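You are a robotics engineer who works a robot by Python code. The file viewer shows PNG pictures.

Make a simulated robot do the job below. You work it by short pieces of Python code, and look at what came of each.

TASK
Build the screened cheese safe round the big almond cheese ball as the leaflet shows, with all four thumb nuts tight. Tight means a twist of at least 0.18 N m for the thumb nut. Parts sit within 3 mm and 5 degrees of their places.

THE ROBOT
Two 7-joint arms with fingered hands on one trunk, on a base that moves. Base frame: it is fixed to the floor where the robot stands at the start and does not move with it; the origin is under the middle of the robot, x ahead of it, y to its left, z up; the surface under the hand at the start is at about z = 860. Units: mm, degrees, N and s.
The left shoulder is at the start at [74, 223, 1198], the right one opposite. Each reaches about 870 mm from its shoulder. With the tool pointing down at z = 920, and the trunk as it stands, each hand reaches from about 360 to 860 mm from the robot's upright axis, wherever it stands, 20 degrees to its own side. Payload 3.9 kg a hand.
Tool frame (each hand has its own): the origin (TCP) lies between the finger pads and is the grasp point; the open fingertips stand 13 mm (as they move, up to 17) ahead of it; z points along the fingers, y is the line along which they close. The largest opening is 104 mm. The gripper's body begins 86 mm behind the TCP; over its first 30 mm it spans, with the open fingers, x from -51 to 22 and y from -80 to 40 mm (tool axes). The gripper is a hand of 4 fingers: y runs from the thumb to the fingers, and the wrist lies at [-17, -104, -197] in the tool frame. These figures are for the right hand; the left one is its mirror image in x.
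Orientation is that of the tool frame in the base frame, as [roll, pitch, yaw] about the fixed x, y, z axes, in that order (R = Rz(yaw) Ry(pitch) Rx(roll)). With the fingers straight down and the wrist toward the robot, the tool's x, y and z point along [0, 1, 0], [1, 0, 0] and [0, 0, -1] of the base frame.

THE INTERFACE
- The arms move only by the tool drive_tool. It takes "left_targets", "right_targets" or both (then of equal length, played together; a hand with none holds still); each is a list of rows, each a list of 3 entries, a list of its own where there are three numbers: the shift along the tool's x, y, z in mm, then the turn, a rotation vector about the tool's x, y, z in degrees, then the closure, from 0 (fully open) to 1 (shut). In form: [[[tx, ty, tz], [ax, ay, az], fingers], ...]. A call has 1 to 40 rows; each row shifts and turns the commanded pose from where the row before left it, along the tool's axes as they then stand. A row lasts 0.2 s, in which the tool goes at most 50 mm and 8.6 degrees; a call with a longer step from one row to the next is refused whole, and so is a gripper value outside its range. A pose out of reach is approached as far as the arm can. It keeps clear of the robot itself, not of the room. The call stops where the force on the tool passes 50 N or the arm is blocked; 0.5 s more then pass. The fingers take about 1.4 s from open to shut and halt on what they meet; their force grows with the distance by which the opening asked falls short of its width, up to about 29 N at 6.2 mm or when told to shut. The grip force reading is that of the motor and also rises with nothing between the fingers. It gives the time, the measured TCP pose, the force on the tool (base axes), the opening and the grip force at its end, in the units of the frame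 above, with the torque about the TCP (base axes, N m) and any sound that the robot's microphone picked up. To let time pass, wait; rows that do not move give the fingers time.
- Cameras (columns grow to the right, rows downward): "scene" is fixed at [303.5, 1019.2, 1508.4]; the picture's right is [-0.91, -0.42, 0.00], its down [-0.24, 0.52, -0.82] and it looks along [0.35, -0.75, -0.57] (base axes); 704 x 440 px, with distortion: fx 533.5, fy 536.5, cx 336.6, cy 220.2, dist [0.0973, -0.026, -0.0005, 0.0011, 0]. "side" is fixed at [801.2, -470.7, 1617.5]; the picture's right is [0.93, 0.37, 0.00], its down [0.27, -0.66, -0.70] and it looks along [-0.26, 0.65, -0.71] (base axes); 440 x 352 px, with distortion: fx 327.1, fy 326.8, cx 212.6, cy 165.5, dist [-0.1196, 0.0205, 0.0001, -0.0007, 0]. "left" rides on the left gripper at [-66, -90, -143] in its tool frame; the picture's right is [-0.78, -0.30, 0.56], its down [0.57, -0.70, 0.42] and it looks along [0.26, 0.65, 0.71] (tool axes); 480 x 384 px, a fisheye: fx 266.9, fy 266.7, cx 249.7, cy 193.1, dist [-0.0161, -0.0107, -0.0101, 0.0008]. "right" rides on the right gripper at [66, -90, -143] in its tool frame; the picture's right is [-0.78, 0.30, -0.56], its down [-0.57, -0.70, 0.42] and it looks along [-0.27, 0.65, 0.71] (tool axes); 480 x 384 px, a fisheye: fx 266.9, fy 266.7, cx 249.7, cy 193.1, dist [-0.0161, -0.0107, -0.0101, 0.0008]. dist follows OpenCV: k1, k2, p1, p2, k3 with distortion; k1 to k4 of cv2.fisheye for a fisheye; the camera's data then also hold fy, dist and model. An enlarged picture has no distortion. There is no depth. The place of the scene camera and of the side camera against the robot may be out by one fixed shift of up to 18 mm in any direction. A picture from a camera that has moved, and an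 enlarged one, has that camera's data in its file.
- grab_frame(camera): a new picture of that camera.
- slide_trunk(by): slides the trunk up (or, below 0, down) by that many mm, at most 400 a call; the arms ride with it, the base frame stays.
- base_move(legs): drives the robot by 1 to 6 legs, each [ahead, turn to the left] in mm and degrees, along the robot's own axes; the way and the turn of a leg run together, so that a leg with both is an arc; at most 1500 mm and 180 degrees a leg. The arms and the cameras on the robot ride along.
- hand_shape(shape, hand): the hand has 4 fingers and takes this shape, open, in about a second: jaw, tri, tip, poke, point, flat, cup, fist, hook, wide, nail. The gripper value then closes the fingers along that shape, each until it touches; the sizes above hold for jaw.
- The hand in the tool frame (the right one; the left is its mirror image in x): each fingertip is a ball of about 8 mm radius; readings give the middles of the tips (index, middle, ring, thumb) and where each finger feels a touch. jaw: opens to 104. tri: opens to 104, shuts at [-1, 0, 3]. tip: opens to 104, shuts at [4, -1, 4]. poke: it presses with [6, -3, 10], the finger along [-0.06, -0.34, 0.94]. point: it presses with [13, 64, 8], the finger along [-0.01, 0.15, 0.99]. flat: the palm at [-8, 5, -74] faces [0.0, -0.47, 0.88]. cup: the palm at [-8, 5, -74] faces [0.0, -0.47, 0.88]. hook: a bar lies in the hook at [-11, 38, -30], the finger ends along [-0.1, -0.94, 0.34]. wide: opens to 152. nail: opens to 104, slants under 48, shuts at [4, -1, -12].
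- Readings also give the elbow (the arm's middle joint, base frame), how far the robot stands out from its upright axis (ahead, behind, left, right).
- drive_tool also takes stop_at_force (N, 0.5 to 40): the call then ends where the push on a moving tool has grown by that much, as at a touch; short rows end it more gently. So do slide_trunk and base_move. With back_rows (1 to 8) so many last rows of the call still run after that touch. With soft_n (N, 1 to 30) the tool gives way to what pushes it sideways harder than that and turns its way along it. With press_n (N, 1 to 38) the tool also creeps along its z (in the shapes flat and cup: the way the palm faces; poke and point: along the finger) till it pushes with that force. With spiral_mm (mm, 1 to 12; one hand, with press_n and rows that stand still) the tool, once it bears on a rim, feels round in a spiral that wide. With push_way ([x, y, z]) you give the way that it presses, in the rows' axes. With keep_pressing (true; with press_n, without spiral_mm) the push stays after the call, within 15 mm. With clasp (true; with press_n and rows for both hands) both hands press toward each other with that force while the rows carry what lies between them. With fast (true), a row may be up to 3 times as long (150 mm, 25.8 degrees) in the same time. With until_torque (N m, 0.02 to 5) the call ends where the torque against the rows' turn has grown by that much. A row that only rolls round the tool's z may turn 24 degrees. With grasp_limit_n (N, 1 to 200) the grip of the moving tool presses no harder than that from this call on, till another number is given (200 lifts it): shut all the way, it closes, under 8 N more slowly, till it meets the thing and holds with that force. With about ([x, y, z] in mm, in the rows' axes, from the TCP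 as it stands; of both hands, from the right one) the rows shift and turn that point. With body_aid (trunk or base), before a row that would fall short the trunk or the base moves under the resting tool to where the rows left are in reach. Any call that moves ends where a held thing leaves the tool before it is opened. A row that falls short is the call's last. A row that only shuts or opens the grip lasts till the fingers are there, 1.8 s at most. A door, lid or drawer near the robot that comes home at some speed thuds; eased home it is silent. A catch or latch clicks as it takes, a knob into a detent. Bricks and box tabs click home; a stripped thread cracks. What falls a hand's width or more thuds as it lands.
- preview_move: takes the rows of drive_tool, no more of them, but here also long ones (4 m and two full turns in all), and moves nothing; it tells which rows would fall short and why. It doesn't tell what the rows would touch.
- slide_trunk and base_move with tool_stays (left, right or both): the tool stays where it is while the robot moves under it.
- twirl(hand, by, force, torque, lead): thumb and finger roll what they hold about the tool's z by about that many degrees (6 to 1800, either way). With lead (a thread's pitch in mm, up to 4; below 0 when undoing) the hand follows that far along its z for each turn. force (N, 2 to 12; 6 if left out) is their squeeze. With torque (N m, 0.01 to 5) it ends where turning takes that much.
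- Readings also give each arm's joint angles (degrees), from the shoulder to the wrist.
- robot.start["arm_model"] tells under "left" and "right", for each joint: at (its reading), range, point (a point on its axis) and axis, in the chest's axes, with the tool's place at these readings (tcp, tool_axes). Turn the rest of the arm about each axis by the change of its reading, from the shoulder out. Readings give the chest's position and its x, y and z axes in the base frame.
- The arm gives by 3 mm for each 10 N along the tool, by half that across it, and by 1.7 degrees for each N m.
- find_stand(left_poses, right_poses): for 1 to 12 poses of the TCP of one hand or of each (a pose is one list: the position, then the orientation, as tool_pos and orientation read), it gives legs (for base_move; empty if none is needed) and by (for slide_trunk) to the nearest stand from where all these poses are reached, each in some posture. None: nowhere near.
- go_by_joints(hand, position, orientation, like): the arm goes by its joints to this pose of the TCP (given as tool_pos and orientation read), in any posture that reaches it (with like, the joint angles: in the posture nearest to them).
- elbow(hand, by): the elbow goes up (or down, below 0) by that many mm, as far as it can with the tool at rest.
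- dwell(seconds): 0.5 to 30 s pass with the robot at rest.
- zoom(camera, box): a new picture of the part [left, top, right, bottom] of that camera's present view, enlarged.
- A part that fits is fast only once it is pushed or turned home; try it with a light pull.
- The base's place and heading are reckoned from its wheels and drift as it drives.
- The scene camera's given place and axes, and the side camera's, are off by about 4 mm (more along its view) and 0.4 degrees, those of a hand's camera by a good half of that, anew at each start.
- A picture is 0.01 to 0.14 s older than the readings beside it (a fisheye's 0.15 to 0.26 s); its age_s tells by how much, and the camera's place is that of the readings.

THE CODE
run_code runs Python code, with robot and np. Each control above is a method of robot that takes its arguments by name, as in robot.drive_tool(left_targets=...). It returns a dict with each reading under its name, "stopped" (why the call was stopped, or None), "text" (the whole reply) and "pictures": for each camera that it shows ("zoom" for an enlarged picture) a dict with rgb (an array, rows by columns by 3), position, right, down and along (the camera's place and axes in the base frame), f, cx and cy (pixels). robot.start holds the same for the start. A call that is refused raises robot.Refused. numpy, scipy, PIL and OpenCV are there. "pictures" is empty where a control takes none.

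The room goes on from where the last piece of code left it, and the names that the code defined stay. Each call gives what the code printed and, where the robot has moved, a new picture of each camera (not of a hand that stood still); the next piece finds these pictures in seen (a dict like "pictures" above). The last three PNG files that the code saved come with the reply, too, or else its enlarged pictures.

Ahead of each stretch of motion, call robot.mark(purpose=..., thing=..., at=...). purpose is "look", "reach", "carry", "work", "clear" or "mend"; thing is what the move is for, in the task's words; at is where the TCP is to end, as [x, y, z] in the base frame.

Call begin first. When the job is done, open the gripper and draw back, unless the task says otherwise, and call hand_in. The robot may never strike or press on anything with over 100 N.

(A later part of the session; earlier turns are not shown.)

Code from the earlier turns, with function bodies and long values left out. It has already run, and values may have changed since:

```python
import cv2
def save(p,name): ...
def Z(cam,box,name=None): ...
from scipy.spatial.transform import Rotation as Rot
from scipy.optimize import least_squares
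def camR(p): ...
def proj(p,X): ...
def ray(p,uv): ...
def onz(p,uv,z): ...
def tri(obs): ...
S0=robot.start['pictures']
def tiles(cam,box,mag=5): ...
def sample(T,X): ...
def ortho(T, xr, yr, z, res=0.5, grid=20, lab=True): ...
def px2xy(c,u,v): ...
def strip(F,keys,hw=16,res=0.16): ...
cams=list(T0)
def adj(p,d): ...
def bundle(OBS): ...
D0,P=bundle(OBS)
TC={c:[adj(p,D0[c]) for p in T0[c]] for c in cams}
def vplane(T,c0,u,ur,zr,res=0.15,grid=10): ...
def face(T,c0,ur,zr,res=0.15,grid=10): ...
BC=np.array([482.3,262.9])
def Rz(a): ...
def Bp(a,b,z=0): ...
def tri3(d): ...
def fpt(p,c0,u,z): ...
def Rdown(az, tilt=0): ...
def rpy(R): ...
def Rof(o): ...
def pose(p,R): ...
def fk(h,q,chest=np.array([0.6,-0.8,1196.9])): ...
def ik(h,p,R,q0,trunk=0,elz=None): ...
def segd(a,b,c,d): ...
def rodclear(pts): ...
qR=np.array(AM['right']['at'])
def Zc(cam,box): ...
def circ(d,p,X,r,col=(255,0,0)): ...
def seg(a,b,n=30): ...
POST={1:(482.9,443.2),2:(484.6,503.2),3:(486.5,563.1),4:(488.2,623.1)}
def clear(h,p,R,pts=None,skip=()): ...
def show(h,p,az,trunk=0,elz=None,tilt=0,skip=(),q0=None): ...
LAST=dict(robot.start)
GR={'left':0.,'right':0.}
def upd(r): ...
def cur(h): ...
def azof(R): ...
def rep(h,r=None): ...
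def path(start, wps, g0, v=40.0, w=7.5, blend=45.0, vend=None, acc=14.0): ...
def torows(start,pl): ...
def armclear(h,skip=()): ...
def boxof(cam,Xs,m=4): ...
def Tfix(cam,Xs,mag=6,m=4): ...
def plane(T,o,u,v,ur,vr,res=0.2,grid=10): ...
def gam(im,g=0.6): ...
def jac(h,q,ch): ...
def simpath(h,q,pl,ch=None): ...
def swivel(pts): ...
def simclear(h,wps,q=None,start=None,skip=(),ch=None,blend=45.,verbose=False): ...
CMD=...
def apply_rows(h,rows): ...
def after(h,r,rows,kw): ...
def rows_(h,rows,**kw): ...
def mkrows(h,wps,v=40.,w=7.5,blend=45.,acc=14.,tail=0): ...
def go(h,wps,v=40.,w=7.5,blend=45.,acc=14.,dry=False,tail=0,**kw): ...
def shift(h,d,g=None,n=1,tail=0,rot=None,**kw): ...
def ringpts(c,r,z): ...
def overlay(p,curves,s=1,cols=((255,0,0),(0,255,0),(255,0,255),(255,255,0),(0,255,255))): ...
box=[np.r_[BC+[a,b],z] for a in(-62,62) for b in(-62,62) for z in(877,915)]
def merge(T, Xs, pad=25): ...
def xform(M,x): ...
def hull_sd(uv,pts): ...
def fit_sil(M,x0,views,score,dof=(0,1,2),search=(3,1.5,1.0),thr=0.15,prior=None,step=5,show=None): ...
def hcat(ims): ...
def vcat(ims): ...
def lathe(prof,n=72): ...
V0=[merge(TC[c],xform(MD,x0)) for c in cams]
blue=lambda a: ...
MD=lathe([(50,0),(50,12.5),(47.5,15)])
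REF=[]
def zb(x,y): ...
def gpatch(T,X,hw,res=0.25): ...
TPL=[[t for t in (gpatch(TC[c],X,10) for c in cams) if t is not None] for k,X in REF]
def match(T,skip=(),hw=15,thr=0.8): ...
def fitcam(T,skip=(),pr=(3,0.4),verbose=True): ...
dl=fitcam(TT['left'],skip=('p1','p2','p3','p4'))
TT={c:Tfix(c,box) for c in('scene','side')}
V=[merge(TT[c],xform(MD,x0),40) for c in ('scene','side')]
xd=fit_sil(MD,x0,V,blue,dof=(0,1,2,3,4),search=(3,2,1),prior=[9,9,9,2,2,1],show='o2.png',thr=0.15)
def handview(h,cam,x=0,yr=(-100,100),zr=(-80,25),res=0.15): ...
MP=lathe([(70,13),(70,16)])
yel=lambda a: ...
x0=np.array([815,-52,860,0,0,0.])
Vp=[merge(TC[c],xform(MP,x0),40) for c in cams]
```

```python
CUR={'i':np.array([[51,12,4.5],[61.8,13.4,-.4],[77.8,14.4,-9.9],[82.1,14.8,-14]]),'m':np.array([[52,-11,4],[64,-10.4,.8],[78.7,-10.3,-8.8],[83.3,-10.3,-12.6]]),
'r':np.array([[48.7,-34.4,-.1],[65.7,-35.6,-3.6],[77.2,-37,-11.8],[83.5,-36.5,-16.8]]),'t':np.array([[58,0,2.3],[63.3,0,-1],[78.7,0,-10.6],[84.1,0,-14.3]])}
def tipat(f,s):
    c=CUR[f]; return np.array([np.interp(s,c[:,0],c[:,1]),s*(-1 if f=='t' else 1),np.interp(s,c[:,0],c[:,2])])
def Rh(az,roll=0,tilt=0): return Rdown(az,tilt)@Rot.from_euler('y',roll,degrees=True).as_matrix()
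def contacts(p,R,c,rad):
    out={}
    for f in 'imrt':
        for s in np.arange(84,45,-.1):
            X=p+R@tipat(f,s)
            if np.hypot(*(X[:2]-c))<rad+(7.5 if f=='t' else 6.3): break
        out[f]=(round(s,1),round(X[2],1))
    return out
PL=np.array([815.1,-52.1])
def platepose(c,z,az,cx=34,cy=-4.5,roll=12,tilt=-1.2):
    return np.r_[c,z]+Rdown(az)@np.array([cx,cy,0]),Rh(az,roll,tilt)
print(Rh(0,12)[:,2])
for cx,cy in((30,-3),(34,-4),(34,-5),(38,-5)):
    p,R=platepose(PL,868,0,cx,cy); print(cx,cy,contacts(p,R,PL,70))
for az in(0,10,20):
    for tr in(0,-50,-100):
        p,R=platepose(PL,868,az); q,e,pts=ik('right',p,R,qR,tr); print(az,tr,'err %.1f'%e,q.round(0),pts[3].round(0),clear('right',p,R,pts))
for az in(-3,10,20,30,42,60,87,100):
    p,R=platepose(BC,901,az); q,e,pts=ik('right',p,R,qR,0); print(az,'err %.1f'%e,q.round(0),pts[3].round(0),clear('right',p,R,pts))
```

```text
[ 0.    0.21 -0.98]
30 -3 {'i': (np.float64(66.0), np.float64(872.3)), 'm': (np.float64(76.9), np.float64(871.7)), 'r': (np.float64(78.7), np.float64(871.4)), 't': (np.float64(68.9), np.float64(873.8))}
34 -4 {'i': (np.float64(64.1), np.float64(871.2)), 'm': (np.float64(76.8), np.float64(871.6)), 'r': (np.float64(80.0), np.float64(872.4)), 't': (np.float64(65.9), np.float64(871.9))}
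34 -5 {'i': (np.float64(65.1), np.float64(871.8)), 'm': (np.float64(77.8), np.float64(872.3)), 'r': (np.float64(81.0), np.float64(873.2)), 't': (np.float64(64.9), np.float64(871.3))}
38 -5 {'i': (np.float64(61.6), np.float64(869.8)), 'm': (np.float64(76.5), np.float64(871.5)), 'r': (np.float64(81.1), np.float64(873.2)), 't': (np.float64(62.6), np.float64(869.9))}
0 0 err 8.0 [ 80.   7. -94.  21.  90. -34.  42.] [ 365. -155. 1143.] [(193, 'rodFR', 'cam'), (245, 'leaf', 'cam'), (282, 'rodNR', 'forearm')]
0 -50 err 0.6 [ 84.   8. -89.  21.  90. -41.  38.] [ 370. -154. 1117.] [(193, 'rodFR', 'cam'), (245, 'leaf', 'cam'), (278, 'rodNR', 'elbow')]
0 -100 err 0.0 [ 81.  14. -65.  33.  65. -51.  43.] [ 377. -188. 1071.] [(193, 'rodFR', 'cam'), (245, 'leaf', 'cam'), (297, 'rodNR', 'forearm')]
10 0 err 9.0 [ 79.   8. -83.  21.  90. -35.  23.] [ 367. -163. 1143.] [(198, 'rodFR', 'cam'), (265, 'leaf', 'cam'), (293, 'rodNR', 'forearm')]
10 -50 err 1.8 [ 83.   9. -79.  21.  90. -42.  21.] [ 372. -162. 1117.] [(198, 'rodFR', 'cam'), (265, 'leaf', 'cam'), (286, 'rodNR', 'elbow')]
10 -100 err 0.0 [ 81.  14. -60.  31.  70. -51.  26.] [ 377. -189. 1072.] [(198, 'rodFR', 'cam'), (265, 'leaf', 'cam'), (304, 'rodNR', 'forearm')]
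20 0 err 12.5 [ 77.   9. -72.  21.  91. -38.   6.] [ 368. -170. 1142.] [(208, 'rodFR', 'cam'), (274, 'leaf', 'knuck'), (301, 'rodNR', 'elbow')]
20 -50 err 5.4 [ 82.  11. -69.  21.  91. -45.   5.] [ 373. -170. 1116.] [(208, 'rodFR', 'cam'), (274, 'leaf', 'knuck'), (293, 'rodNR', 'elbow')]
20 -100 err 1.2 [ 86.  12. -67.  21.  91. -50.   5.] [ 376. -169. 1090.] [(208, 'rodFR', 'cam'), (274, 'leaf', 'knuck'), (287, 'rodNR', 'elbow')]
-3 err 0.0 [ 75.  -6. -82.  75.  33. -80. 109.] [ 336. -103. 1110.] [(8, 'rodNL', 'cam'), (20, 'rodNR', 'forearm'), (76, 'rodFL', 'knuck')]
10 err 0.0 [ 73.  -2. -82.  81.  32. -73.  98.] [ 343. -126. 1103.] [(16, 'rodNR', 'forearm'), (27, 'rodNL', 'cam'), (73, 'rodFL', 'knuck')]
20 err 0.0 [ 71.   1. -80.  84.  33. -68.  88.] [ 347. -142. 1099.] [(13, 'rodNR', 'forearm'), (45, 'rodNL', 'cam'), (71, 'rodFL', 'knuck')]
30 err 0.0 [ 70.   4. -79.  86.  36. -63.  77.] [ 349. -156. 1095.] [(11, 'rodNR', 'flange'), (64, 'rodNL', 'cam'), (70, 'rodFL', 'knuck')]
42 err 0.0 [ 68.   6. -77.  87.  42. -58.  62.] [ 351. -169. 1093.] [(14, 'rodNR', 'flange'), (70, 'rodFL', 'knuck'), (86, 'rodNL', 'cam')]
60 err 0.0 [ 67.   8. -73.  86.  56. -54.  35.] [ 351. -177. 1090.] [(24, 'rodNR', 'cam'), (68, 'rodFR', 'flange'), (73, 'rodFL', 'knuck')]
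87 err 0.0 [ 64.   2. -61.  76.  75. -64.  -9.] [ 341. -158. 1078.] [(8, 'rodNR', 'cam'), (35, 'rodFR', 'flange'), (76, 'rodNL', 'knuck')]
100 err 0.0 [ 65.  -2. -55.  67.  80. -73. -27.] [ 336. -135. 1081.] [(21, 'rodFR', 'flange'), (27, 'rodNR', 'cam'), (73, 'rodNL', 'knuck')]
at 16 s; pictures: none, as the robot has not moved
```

```python
def go2(wl,wr,v=40.,w=7.5,blend=45.,acc=14.,delay=(0,0),dry=False,**kw):
    A={'left':mkrows('left',wl,v,w,blend,acc),'right':mkrows('right',wr,v,w,blend,acc)}
    for h,d in zip(('left','right'),delay): A[h]=[[[0,0,0],[0,0,0],GR[h]]]*d+A[h]
    n=max(len(a) for a in A.values())
    for h in A: A[h]=A[h]+[[[0,0,0],[0,0,0],A[h][-1][2]]]*(n-len(A[h]))
    if dry: print(n,'rows',robot.preview_move(left_targets=A['left'],right_targets=A['right'])['text']); return
    r=upd(robot.drive_tool(left_targets=A['left'],right_targets=A['right'],**kw))
    for h in A: after(h,r,A[h],kw)
    return r
CMD['left']=(np.array([482.6,260.5,895.7]),CMD['left'][1])
robot.mark(purpose='clear',thing='blue cooling disc',at=[600,480,1150])
rows_('left',[[[0,0,0],[0,0,0],0.24],[[0,0,0],[0,0,0],0.24]])
wl=[((484,263,1075),Rdown(-12),0.24),((600,480,1150),Rdown(-10),0.24)]
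simclear('left',wl)
go('left',wl)
robot.mark(purpose='reach',thing='yellow plate',at=[811,-17,868])
upd(robot.hand_shape(shape='wide',hand='right')); GR['right']=0
pp,Rp=platepose(PL,868,0,cx=35,cy=-4.5)
wr=[(pp+[-60,0,160],Rh(0,9,-1),0),(pp+[0,0,95],Rp,0)]
simclear('right',wr); go('right',wr,dry=True)
```

```text
left t 17.2 pos [483.9 261.  895.6] az -12.10 zax [0.41 1.45] F [-0.5, -0.5, -0.5] T [-0.01, -0.02, 0.01] w 114.0 gf 0.1 stop None
   q [31.6, 95.9, -62.0, 136.0, 32.0, -41.5, 66.9] el [137.3, 505.7, 1221.4] chest [0.0, 0.7, 1196.7] tips [[-12.7, 65.5, 1.0], [11.3, 65.0, 0.6], [34.5, 65.4, -2.1], [0.2, -66.1, -2.8]]
   > left_mean force: [-0.09, 0.15, 0.3]
   > right_mean force: [0.08, -0.14, 0.05]
   > left joints allow a turn about the tool's z of: [30.0, -110.0]
   cmd [482.6 260.5 895.7] meas-cmd [ 1.3  0.5 -0.1]
 clear [(13, 'rodNR', 'cam', [484.0, 261.0, 905.0]), (31, 'rodNL', 'flange', [484.0, 261.0, 905.0]), (67, 'rodFL', 'knuck', [484.0, 262.0, 951.0])] 
  end q [ 60.  98. -46.  92. 102. -64.   2.] el [ 155.  495. 1275.] margins [ 99.  33.  85.   1.  62.  51. 106.]
left t 20.5 pos [ 600.1  478.6 1148.6] az -10.20 zax [-0.56  0.3 ] F [-0.1, 0.6, 0.3] T [0.03, 0.01, -0.02] w 113.9 gf 0.2 stop None
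   q [61.3, 97.6, -47.4, 90.9, 101.3, -64.9, 2.1] el [159.2, 494.8, 1272.5] chest [-0.6, 1.3, 1194.9] tips [[-12.7, 65.5, 1.0], [11.8, 65.4, 1.3], [34.5, 65.4, -2.1], [0.2, -66.1, -2.8]]
   > left joints allow a turn about the tool's z of: [70.0, -150.0]
   cmd [ 600.  480. 1150.] meas-cmd [ 0.1 -1.4 -1.4]
 clear [(198, 'rodFR', 'cam', [716.0, -15.0, 1045.0]), (252, 'rodNR', 'cam', [559.0, -6.0, 1120.0]), (264, 'leaf', 'cam', [811.0, -17.0, 963.0])] 
  end q [ 81.  13. -61.  31.  62. -51.  41.] el [ 374. -179. 1165.] margins [ 89.  36.  86.  20. 102.  10.  89.]
12 rows; every row is in reach
at 21 s; pictures: scene, right, left, side
```

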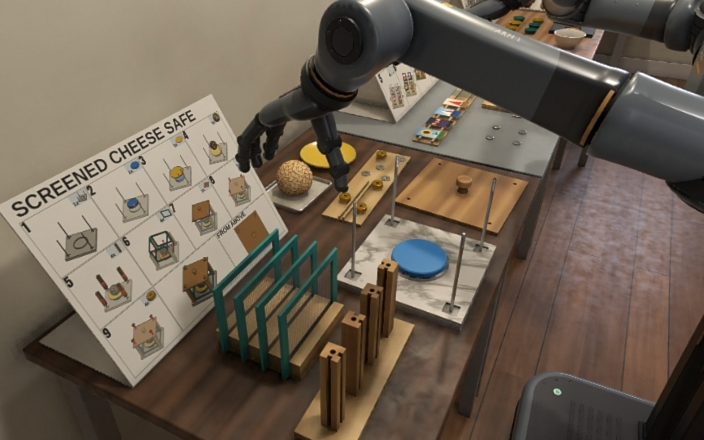

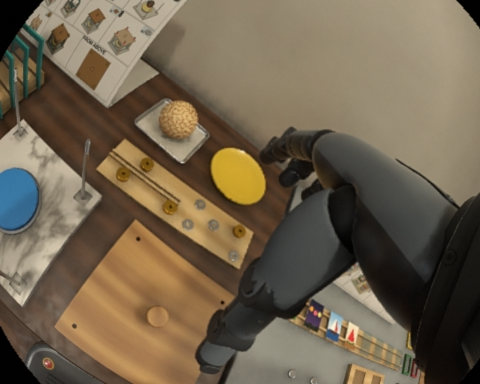

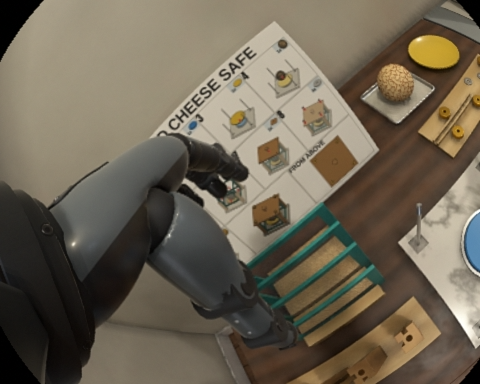

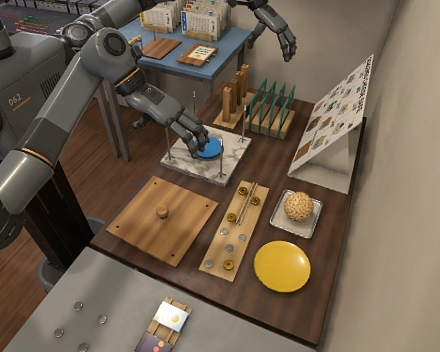

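```python
TT={c:Tfix(c,box) for c in('scene','side')}
MDt=lathe([(50,6.5),(50,12.5),(47.5,15)])
x0=np.array([482.3,262.9,878,0,0,0.]);V=[merge(TT[c],xform(MDt,x0),40) for c in ('scene','side')]
xd=fit_sil(MDt,x0,V,blue,dof=(0,1,2,3,4),search=(3,2,1),prior=[9,9,9,2,2,1],show='o2.png',thr=0.15)
save(hcat([ortho(adj(seen[c],D0[c]),(700,1050),(-250,200),860,1,50) for c in('side','scene')]+[ortho(seen['right'],(700,1050),(-250,200),860,1,50)]),'o.png')
```

```text
fit [482.02 261.38 876.77  -1.31  -0.66   0.  ] inliers [(148, 151), (26, 30)]
at 21 s; pictures: o2.png, o.png
```

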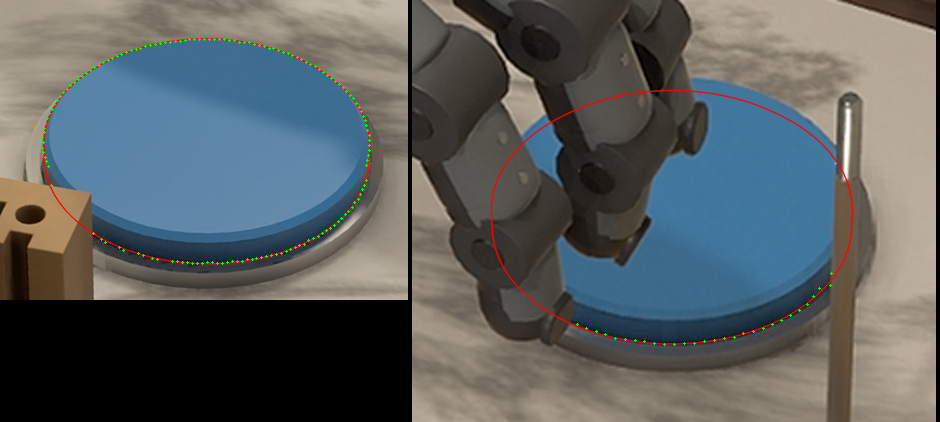

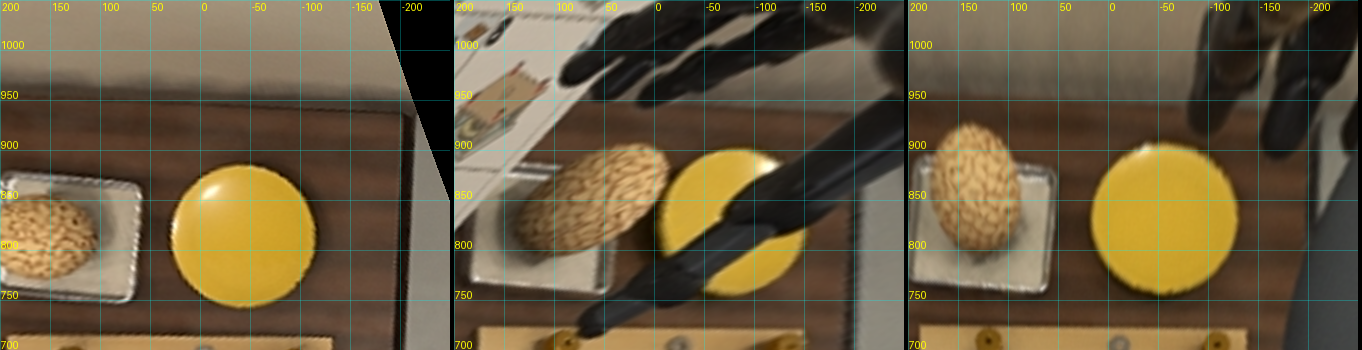

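```python
go('right',wr); print(armclear('right'))
TT={c:Tfix(c,box) for c in('scene','side')}
save(hcat([ortho(TT[c],(412,552),(193,333),892.8,0.2,10) for c in TT]),'o.png')
TR=tiles('right',[0,0,330,384],3)
dr=fitcam(TR,skip=('mc',))
print('TCP by cam', cur('right')[0]+dr[:3]+np.cross(np.radians(dr[3:]),cur('right')[0]-TR[0]['position']),'cmd',CMD['right'][0])
def tipsview(h,cam,extra=[],pad=60):
    p,R=CMD[h]; X=p+np.array(LAST[h+'_fingertips'])@R.T
    v=merge(Tfix(cam,list(X)+list(extra),m=10),list(X)+list(extra),pad); v['rgb']=gam(v['rgb'])
    s=max(1,int(round(800/v['rgb'].shape[1]))); cs=[]
    for x in X:
        a=x-v['position'];a/=np.linalg.norm(a);u=np.cross(a,[0,0,1.]);u/=np.linalg.norm(u);w=np.cross(a,u);t=np.linspace(0,2*np.pi,60)
        cs.append(x+8*(np.cos(t)[:,None]*u+np.sin(t)[:,None]*w))
    return overlay(v,cs,s)
save(hcat([tipsview('right','side'),tipsview('right','scene')]),'o2.png')
```

```text
right t 24.3 pos [809.7 -18.6 961.1] az 0.08 zax [-1.36 11.62] F [-0.4, 0.0, 0.6] T [-0.05, 0.03, 0.01] w 150.8 gf 0.1 stop None
   q [79.7, 12.9, -61.2, 32.1, 61.1, -51.5, 41.2] el [374.5, -182.4, 1164.5] chest [-0.7, -0.1, 1199.4] tips [[15.8, 82.8, -14.2], [-11.5, 83.3, -12.9], [-36.5, 83.1, -16.7], [0.4, -83.7, -15.1]]
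   > right joints allow a turn about the tool's z of: [10.0, -20.0]
   cmd [810.6 -17.1 963. ] meas-cmd [-0.9 -1.5 -1.9]
[(209, 'rodFR', 'cam'), (264, 'leaf', 'cam'), (316, 'rodNR', 'forearm')]
cam fit [ 0.08 -1.29 -0.61 -0.18  0.17  0.  ] n 3 inl 3 med 0.13
TCP by cam [809.31 -20.37 960.34] cmd [810.6 -17.1 963. ]
at 24 s; pictures: scene, right, side, o.png
```

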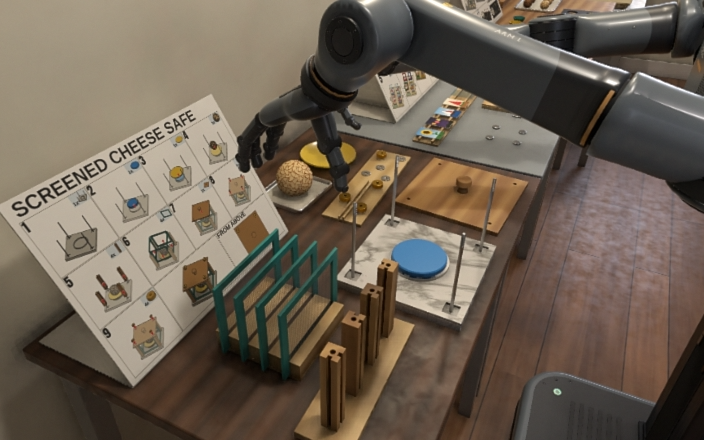

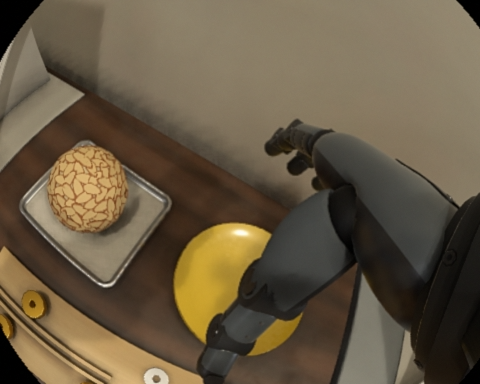

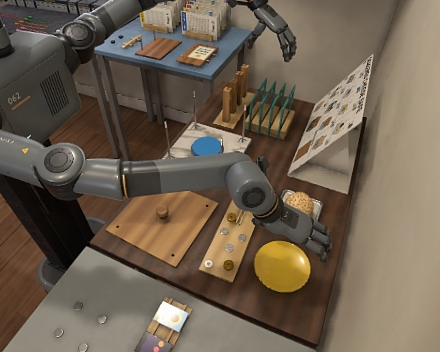

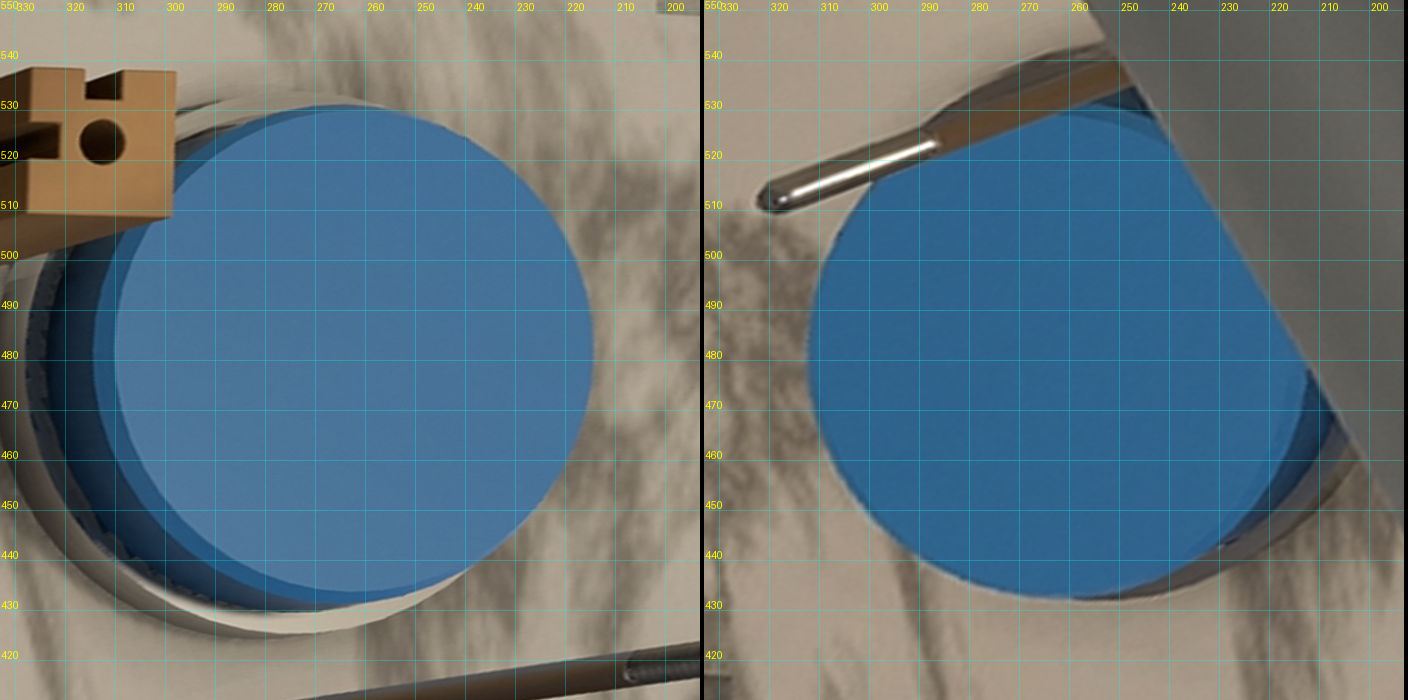

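View /workdir/runs/start0/o2.png

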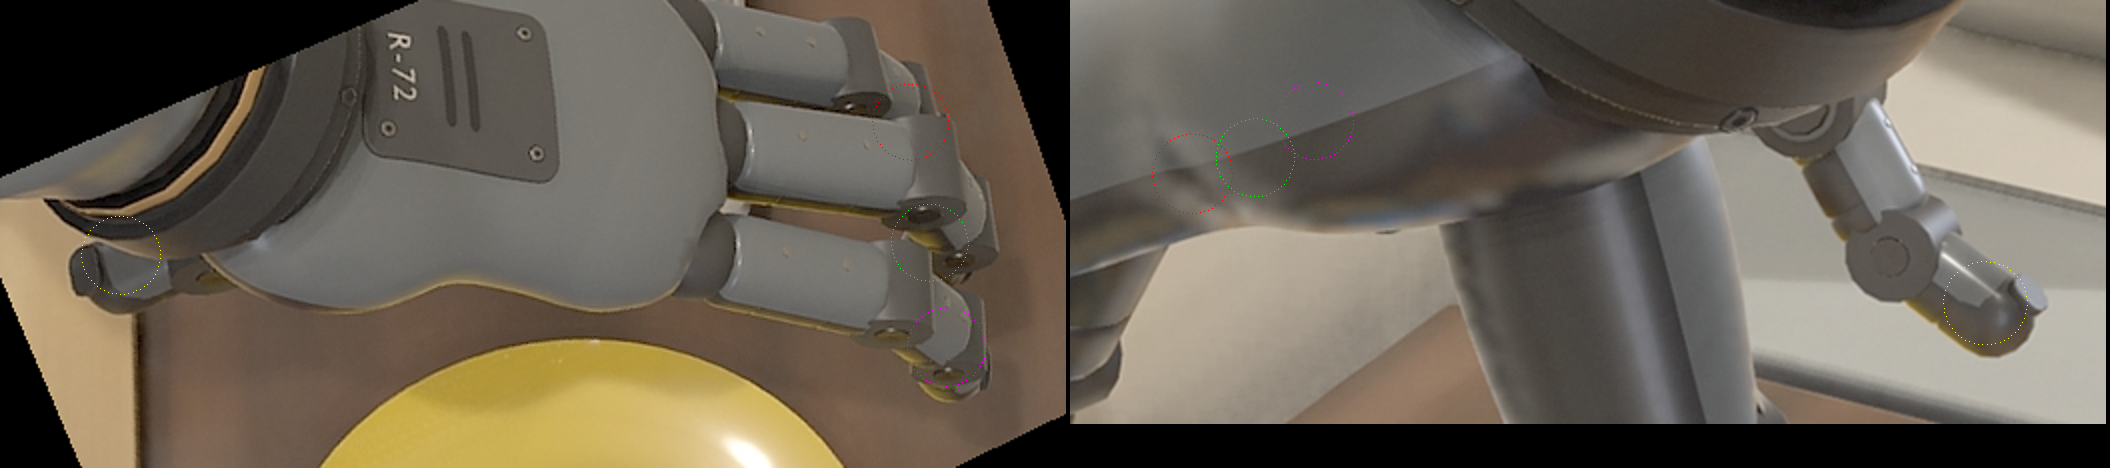

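```python
MP=lathe([(69.7,13),(69.7,16)])
x0=np.array([815,-52,860,0,0,0.])
xp=fit_sil(MP,x0,[merge(TR,xform(MP,x0),40)],yel,dof=(0,1),show='o3.png',thr=.1)
```

```text
fit [815.35 -50.51 860.     0.     0.     0.  ] inliers [(158, 179)]
at 24 s; pictures: o3.png
```

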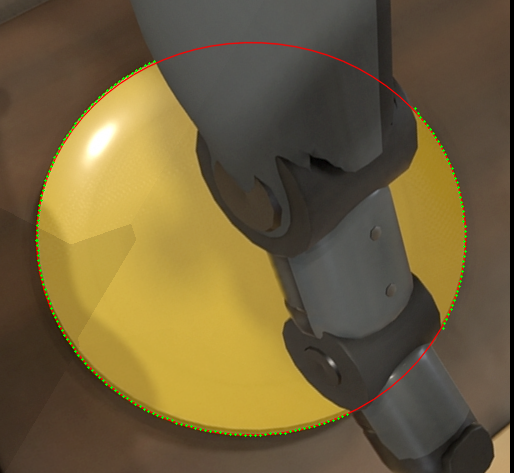

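```python
def trunk(by,**kw):
    z0=LAST['chest position'][2]; r=upd(robot.slide_trunk(by=by,**kw))
    ts=kw.get('tool_stays')
    for h in CMD:
        if ts not in(h,'both'): CMD[h]=(CMD[h][0]+[0,0,by],CMD[h][1])
    print('trunk',LAST['chest position'][2]-z0,r['stopped']); return r
trunk(-72); rep('right')
shift('right',(3.2,2.4,-17),n=4,stop_at_force=5,tail=2)
Z('right',[130,120,360,384],'z1.png')
save(hcat([tipsview('right','side',[np.r_[PL,870]]),tipsview('right','scene',[np.r_[PL,870]])]),'o2.png')
```

```text
trunk -77.30000000000018 None
right t 25.7 pos [810.4 -19.9 890.3] az -0.04 zax [-1.24 11.62] F [0.1, -0.2, 0.3] T [-0.02, 0.02, -0.01] w 150.8 gf 0.0 stop None
   q [80.8, 13.9, -64.3, 32.9, 64.0, -51.3, 42.1] el [373.9, -185.7, 1091.3] chest [-0.1, 0.6, 1122.1] tips [[15.8, 82.8, -14.2], [-11.5, 83.3, -12.9], [-36.5, 83.1, -16.7], [0.4, -83.7, -15.1]]
right t 27.2 pos [813.4 -16.3 873.6] az -0.27 zax [-1.   12.02] F [-0.9, 1.2, 0.8] T [0.0, 0.02, 0.0] w 150.8 gf 0.0 stop None
   q [84.3, 7.9, -73.3, 20.4, 76.4, -46.2, 37.1] el [372.6, -154.5, 1097.8] chest [0.5, 0.9, 1121.6] tips [[15.8, 82.8, -14.2], [-11.5, 83.3, -12.9], [-36.5, 83.1, -16.7], [0.4, -83.7, -15.1]]
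   > left_mean force: [-0.12, -0.02, -0.21]
   > right_mean force: [0.15, 0.0, -0.31]
   > right joints allow a turn about the tool's z of: [0.0, -10.0]
   cmd [813.8 -14.7 874. ] meas-cmd [-0.4 -1.6 -0.4]
at 27 s; pictures: scene, right, left, side, z1.png, o2.png
```

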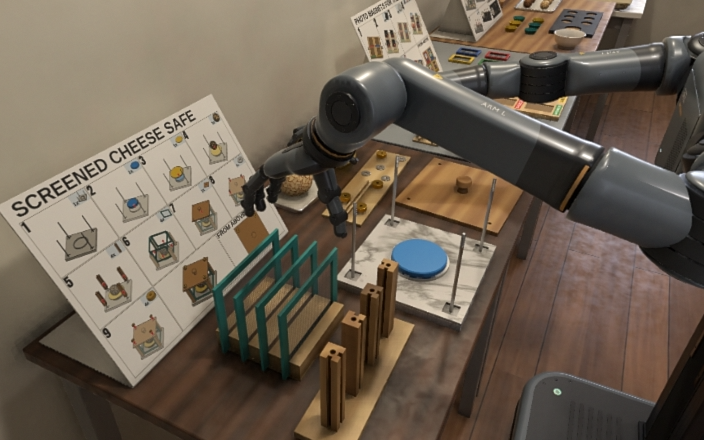

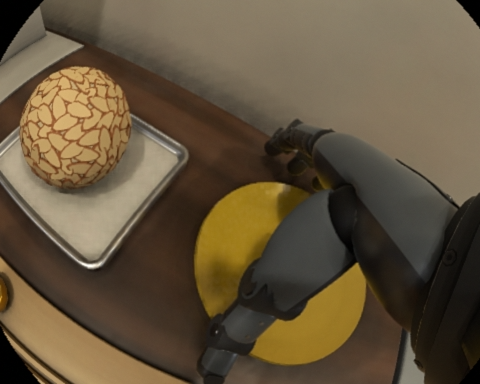

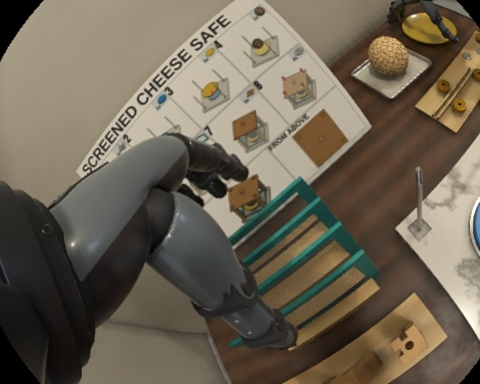

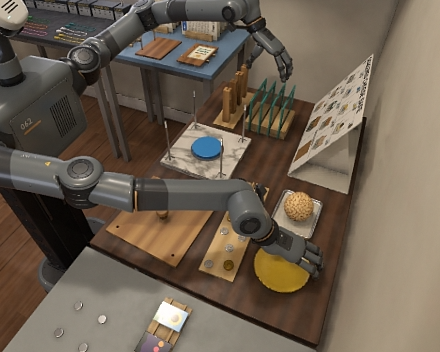

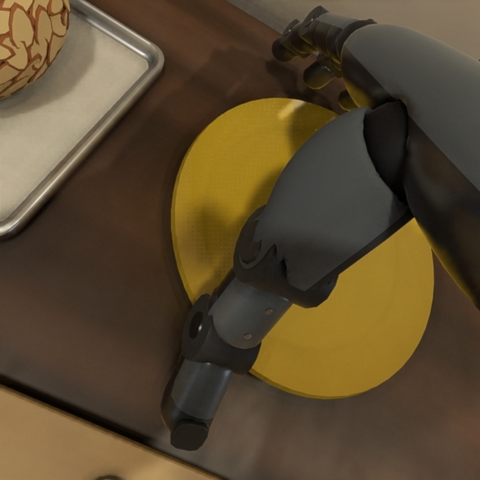

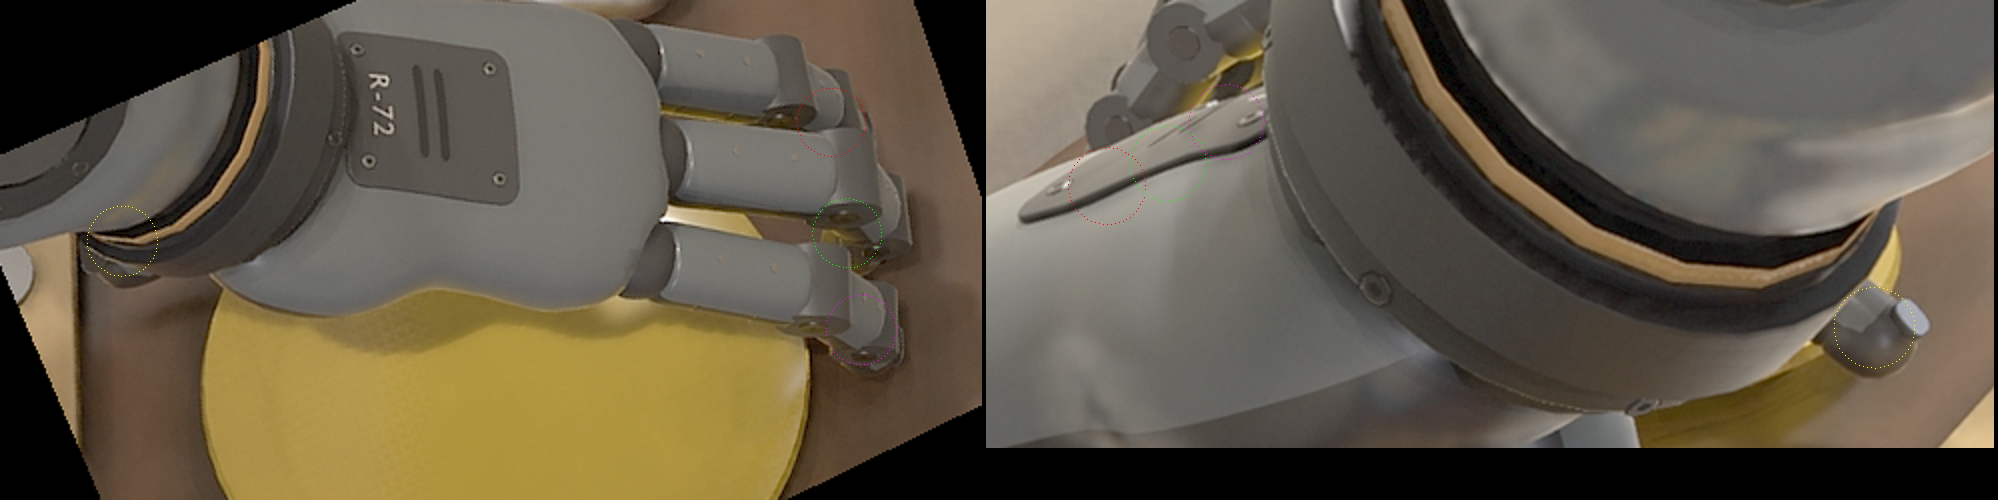

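```python
shift('right',(-3.4,-0.5,-4),n=2)
rows_('right',[[[0,0,0],[0,0,0],1.0]]*3,grasp_limit_n=14)
Z('right',[130,120,360,384],'z1.png'); Z('side',[240,220,340,300],'z2.png')
x0=np.array([815,-52,860,0,0,0.]); TS=Tfix('side',xform(MP,x0))
xp=fit_sil(MP,x0,[merge(TS,xform(MP,x0),40)],yel,dof=(0,1),thr=.1)
```

```text
right t 28.0 pos [809.7 -17.5 867.3] az -0.37 zax [-0.98 11.92] F [0.0, 0.4, 0.7] T [-0.03, 0.0, -0.01] w 150.8 gf 0.1 stop None
   q [80.5, 12.6, -70.4, 30.4, 68.2, -47.0, 43.1] el [369.8, -184.0, 1092.4] chest [-0.1, 0.6, 1127.8] tips [[15.8, 82.8, -14.2], [-11.5, 83.3, -12.9], [-36.5, 83.1, -16.7], [0.4, -83.7, -15.1]]
   > right joints allow a turn about the tool's z of: [10.0, -10.0]
   cmd [810.4 -15.2 870. ] meas-cmd [-0.7 -2.3 -2.7]
right t 29.9 pos [809.5 -15.4 871.1] az -0.29 zax [-0.89 12.12] F [-1.3, 1.9, 5.0] T [-0.03, -0.07, -0.03] w 110.7 gf 14.1 stop None
   q [80.7, 12.6, -70.3, 30.5, 68.2, -47.0, 43.2] el [373.1, -180.2, 1095.2] chest [-0.9, 0.5, 1126.6] tips [[12.2, 53.5, 4.6], [-11.9, 69.5, -2.6], [-36.9, 77.8, -12.8], [0.1, -66.1, -1.3]]
   > left_mean force: [-0.3, -0.03, 0.14]
   > right_mean force: [0.5, 0.1, 1.09]
   > right_touch: [[8.0, 45.9, -4.7], -, -, [-3.1, -59.5, -4.3]]
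   > right joints allow a turn about the tool's z of: [10.0, -10.0]
   cmd [810.4 -15.2 870. ] meas-cmd [-0.9 -0.2  1.1]
fit [808.4  -57.89 860.     0.     0.     0.  ] inliers [(108, 113)]
at 30 s; pictures: scene, right, side, z1.png, z2.png
```

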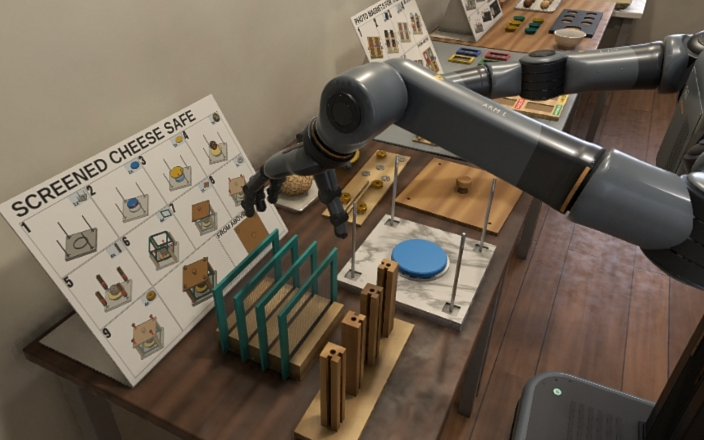

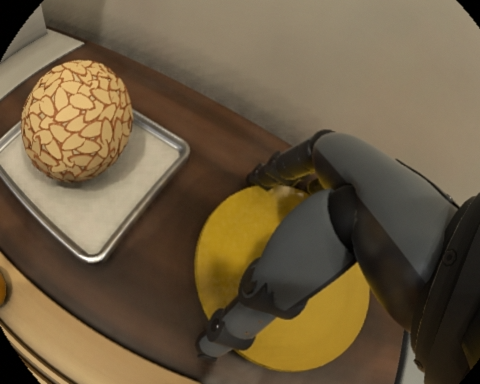

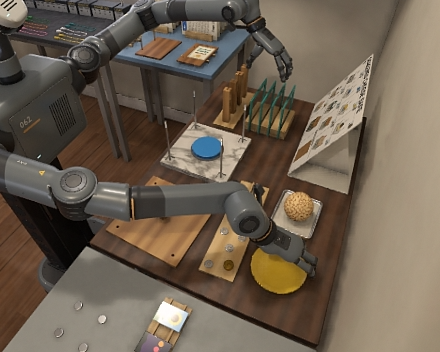

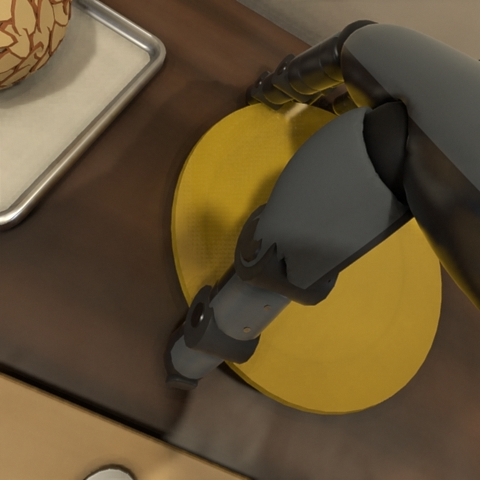

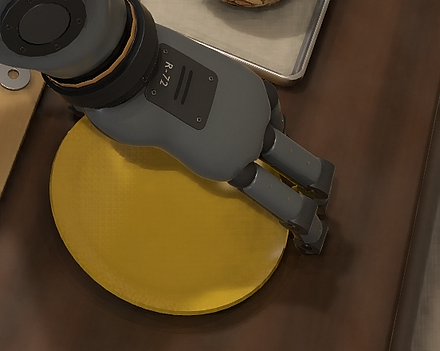

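```python
rows_('right',[[[0,0,0],[0,0,0],1.0]]*5)
TS=Tfix('side',xform(MP,x0))
xp=fit_sil(MP,xp,[merge(TS,xform(MP,xp),40)],yel,dof=(0,1),thr=.1)
Z('right',[235,130,335,230],'z1.png')
TR=tiles('right',[170,150,400,384],3)
xq=fit_sil(MP,xp,[merge(TR,xform(MP,xp),40)],yel,dof=(0,1,2,3,4),prior=[9,9,1,3,3,1],show='o3.png',thr=.1)
save(handview('right','side',x=0),'o.png')
```

```text
resync; cmd was [810.4 -15.2 870. ]
right t 31.6 pos [814.3 -15.4 875. ] az -0.10 zax [ 0.5  11.91] F [0.9, 1.5, 4.2] T [-0.06, -0.15, 0.03] w 72.0 gf 13.9 stop stopped in row 5 (right hand): the held thing left the tool; the commanded pose is now the measured one
   q [80.4, 13.4, -70.6, 32.2, 66.6, -46.1, 44.5] el [372.6, -184.0, 1090.7] chest [-0.4, 0.2, 1126.5] tips [[8.4, 29.5, 3.8], [-11.1, 48.7, 4.3], [-36.8, 76.9, -12.3], [1.2, -33.1, 5.1]]
   > left_mean force: [-0.11, -0.15, -0.07]
   > right_mean force: [0.76, 1.42, 5.61]
   > right_touch: [-, [-16.3, 48.8, 10.7], -, [-5.0, -33.8, 7.2]]
   > right joints allow a turn about the tool's z of: [10.0, -10.0]
   > stopped in row 5 (right hand): the held thing left the tool; the commanded pose is now the measured one
   cmd [814.3 -15.4 875. ] meas-cmd [0. 0. 0.]
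fit [811.01 -63.3  860.     0.     0.     0.  ] inliers [(5, 10)]
fit [811.59 -67.16 864.77   6.88   8.07   0.  ] inliers [(86, 108)]
at 32 s; pictures: scene, right, side, z1.png, o3.png, o.png
```

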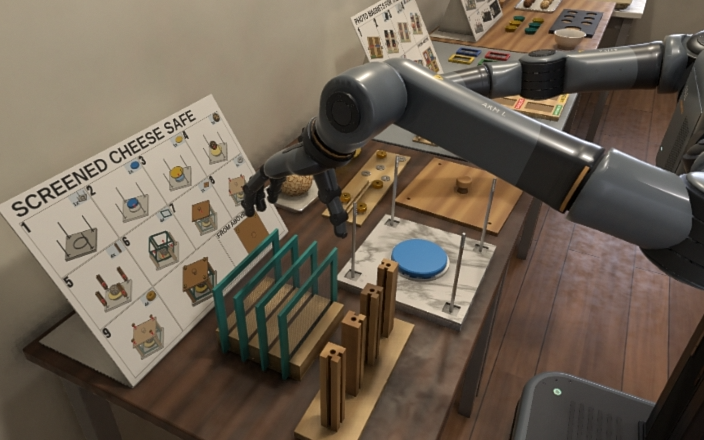

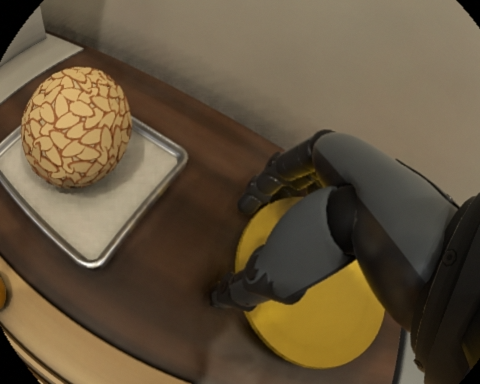

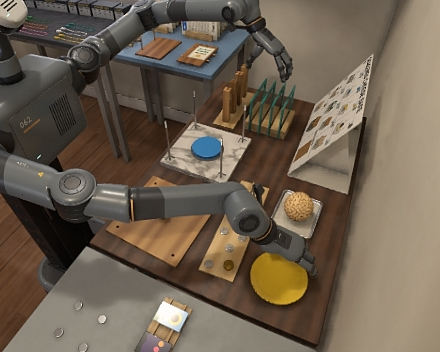

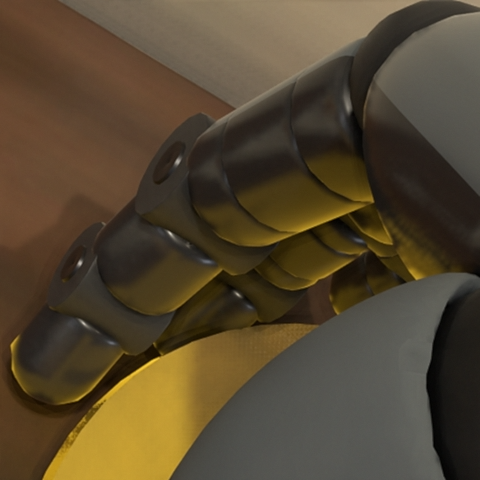

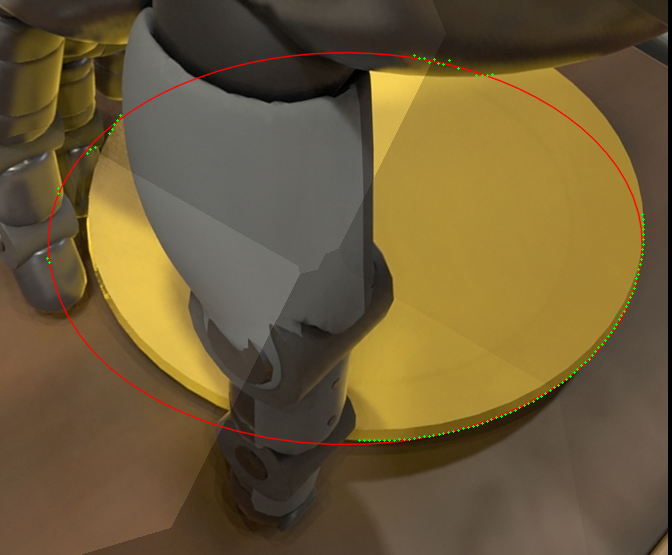

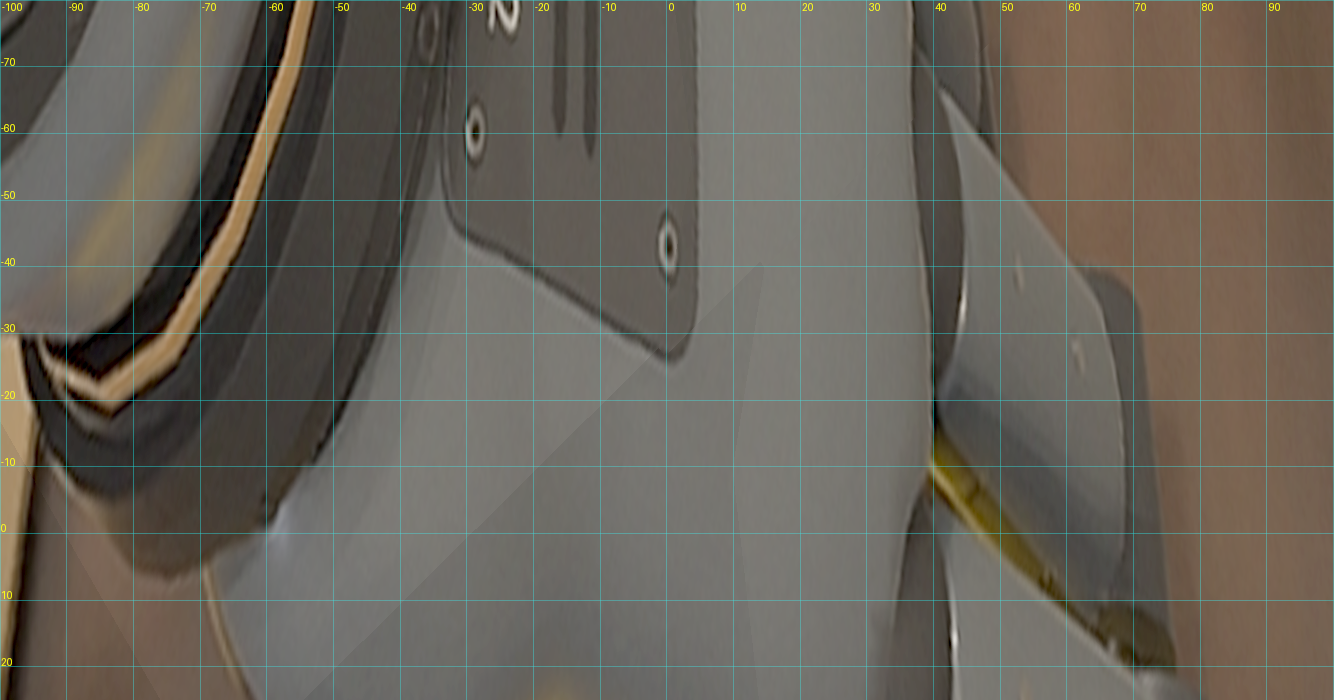

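```python
x0=np.array([818,-80,860,0,0,0.]); TS=Tfix('side',xform(MP,x0))
xp=fit_sil(MP,x0,[merge(TS,xform(MP,x0),60)],yel,dof=(0,1),thr=.1,search=(10,4,1.5),show='o3.png')
a=ortho(adj(S0['scene'],D0['scene']),(-100,700),(-500,700),0,1.5,100); b=ortho(adj(S0['side'],D0['side']),(-100,700),(-500,700),0,1.5,100)
c_=ortho(adj(S0['scene'],D0['scene']),(-100,700),(-500,700),270,1.5,100); d_=ortho(adj(S0['left'],D0['left']),(-100,700),(-500,700),270,1.5,100)
save(gam(vcat([hcat([a,b]),hcat([c_,d_])])),'o.png')
Z('scene',[420,200,704,440],'z1.png')
print(LAST['stands out'])
```

```text
fit [815.24 -84.33 860.     0.     0.     0.  ] inliers [(123, 136)]
[901.0, 235.0, 558.0, 287.0]
at 32 s; pictures: o3.png, o.png, z1.png
```

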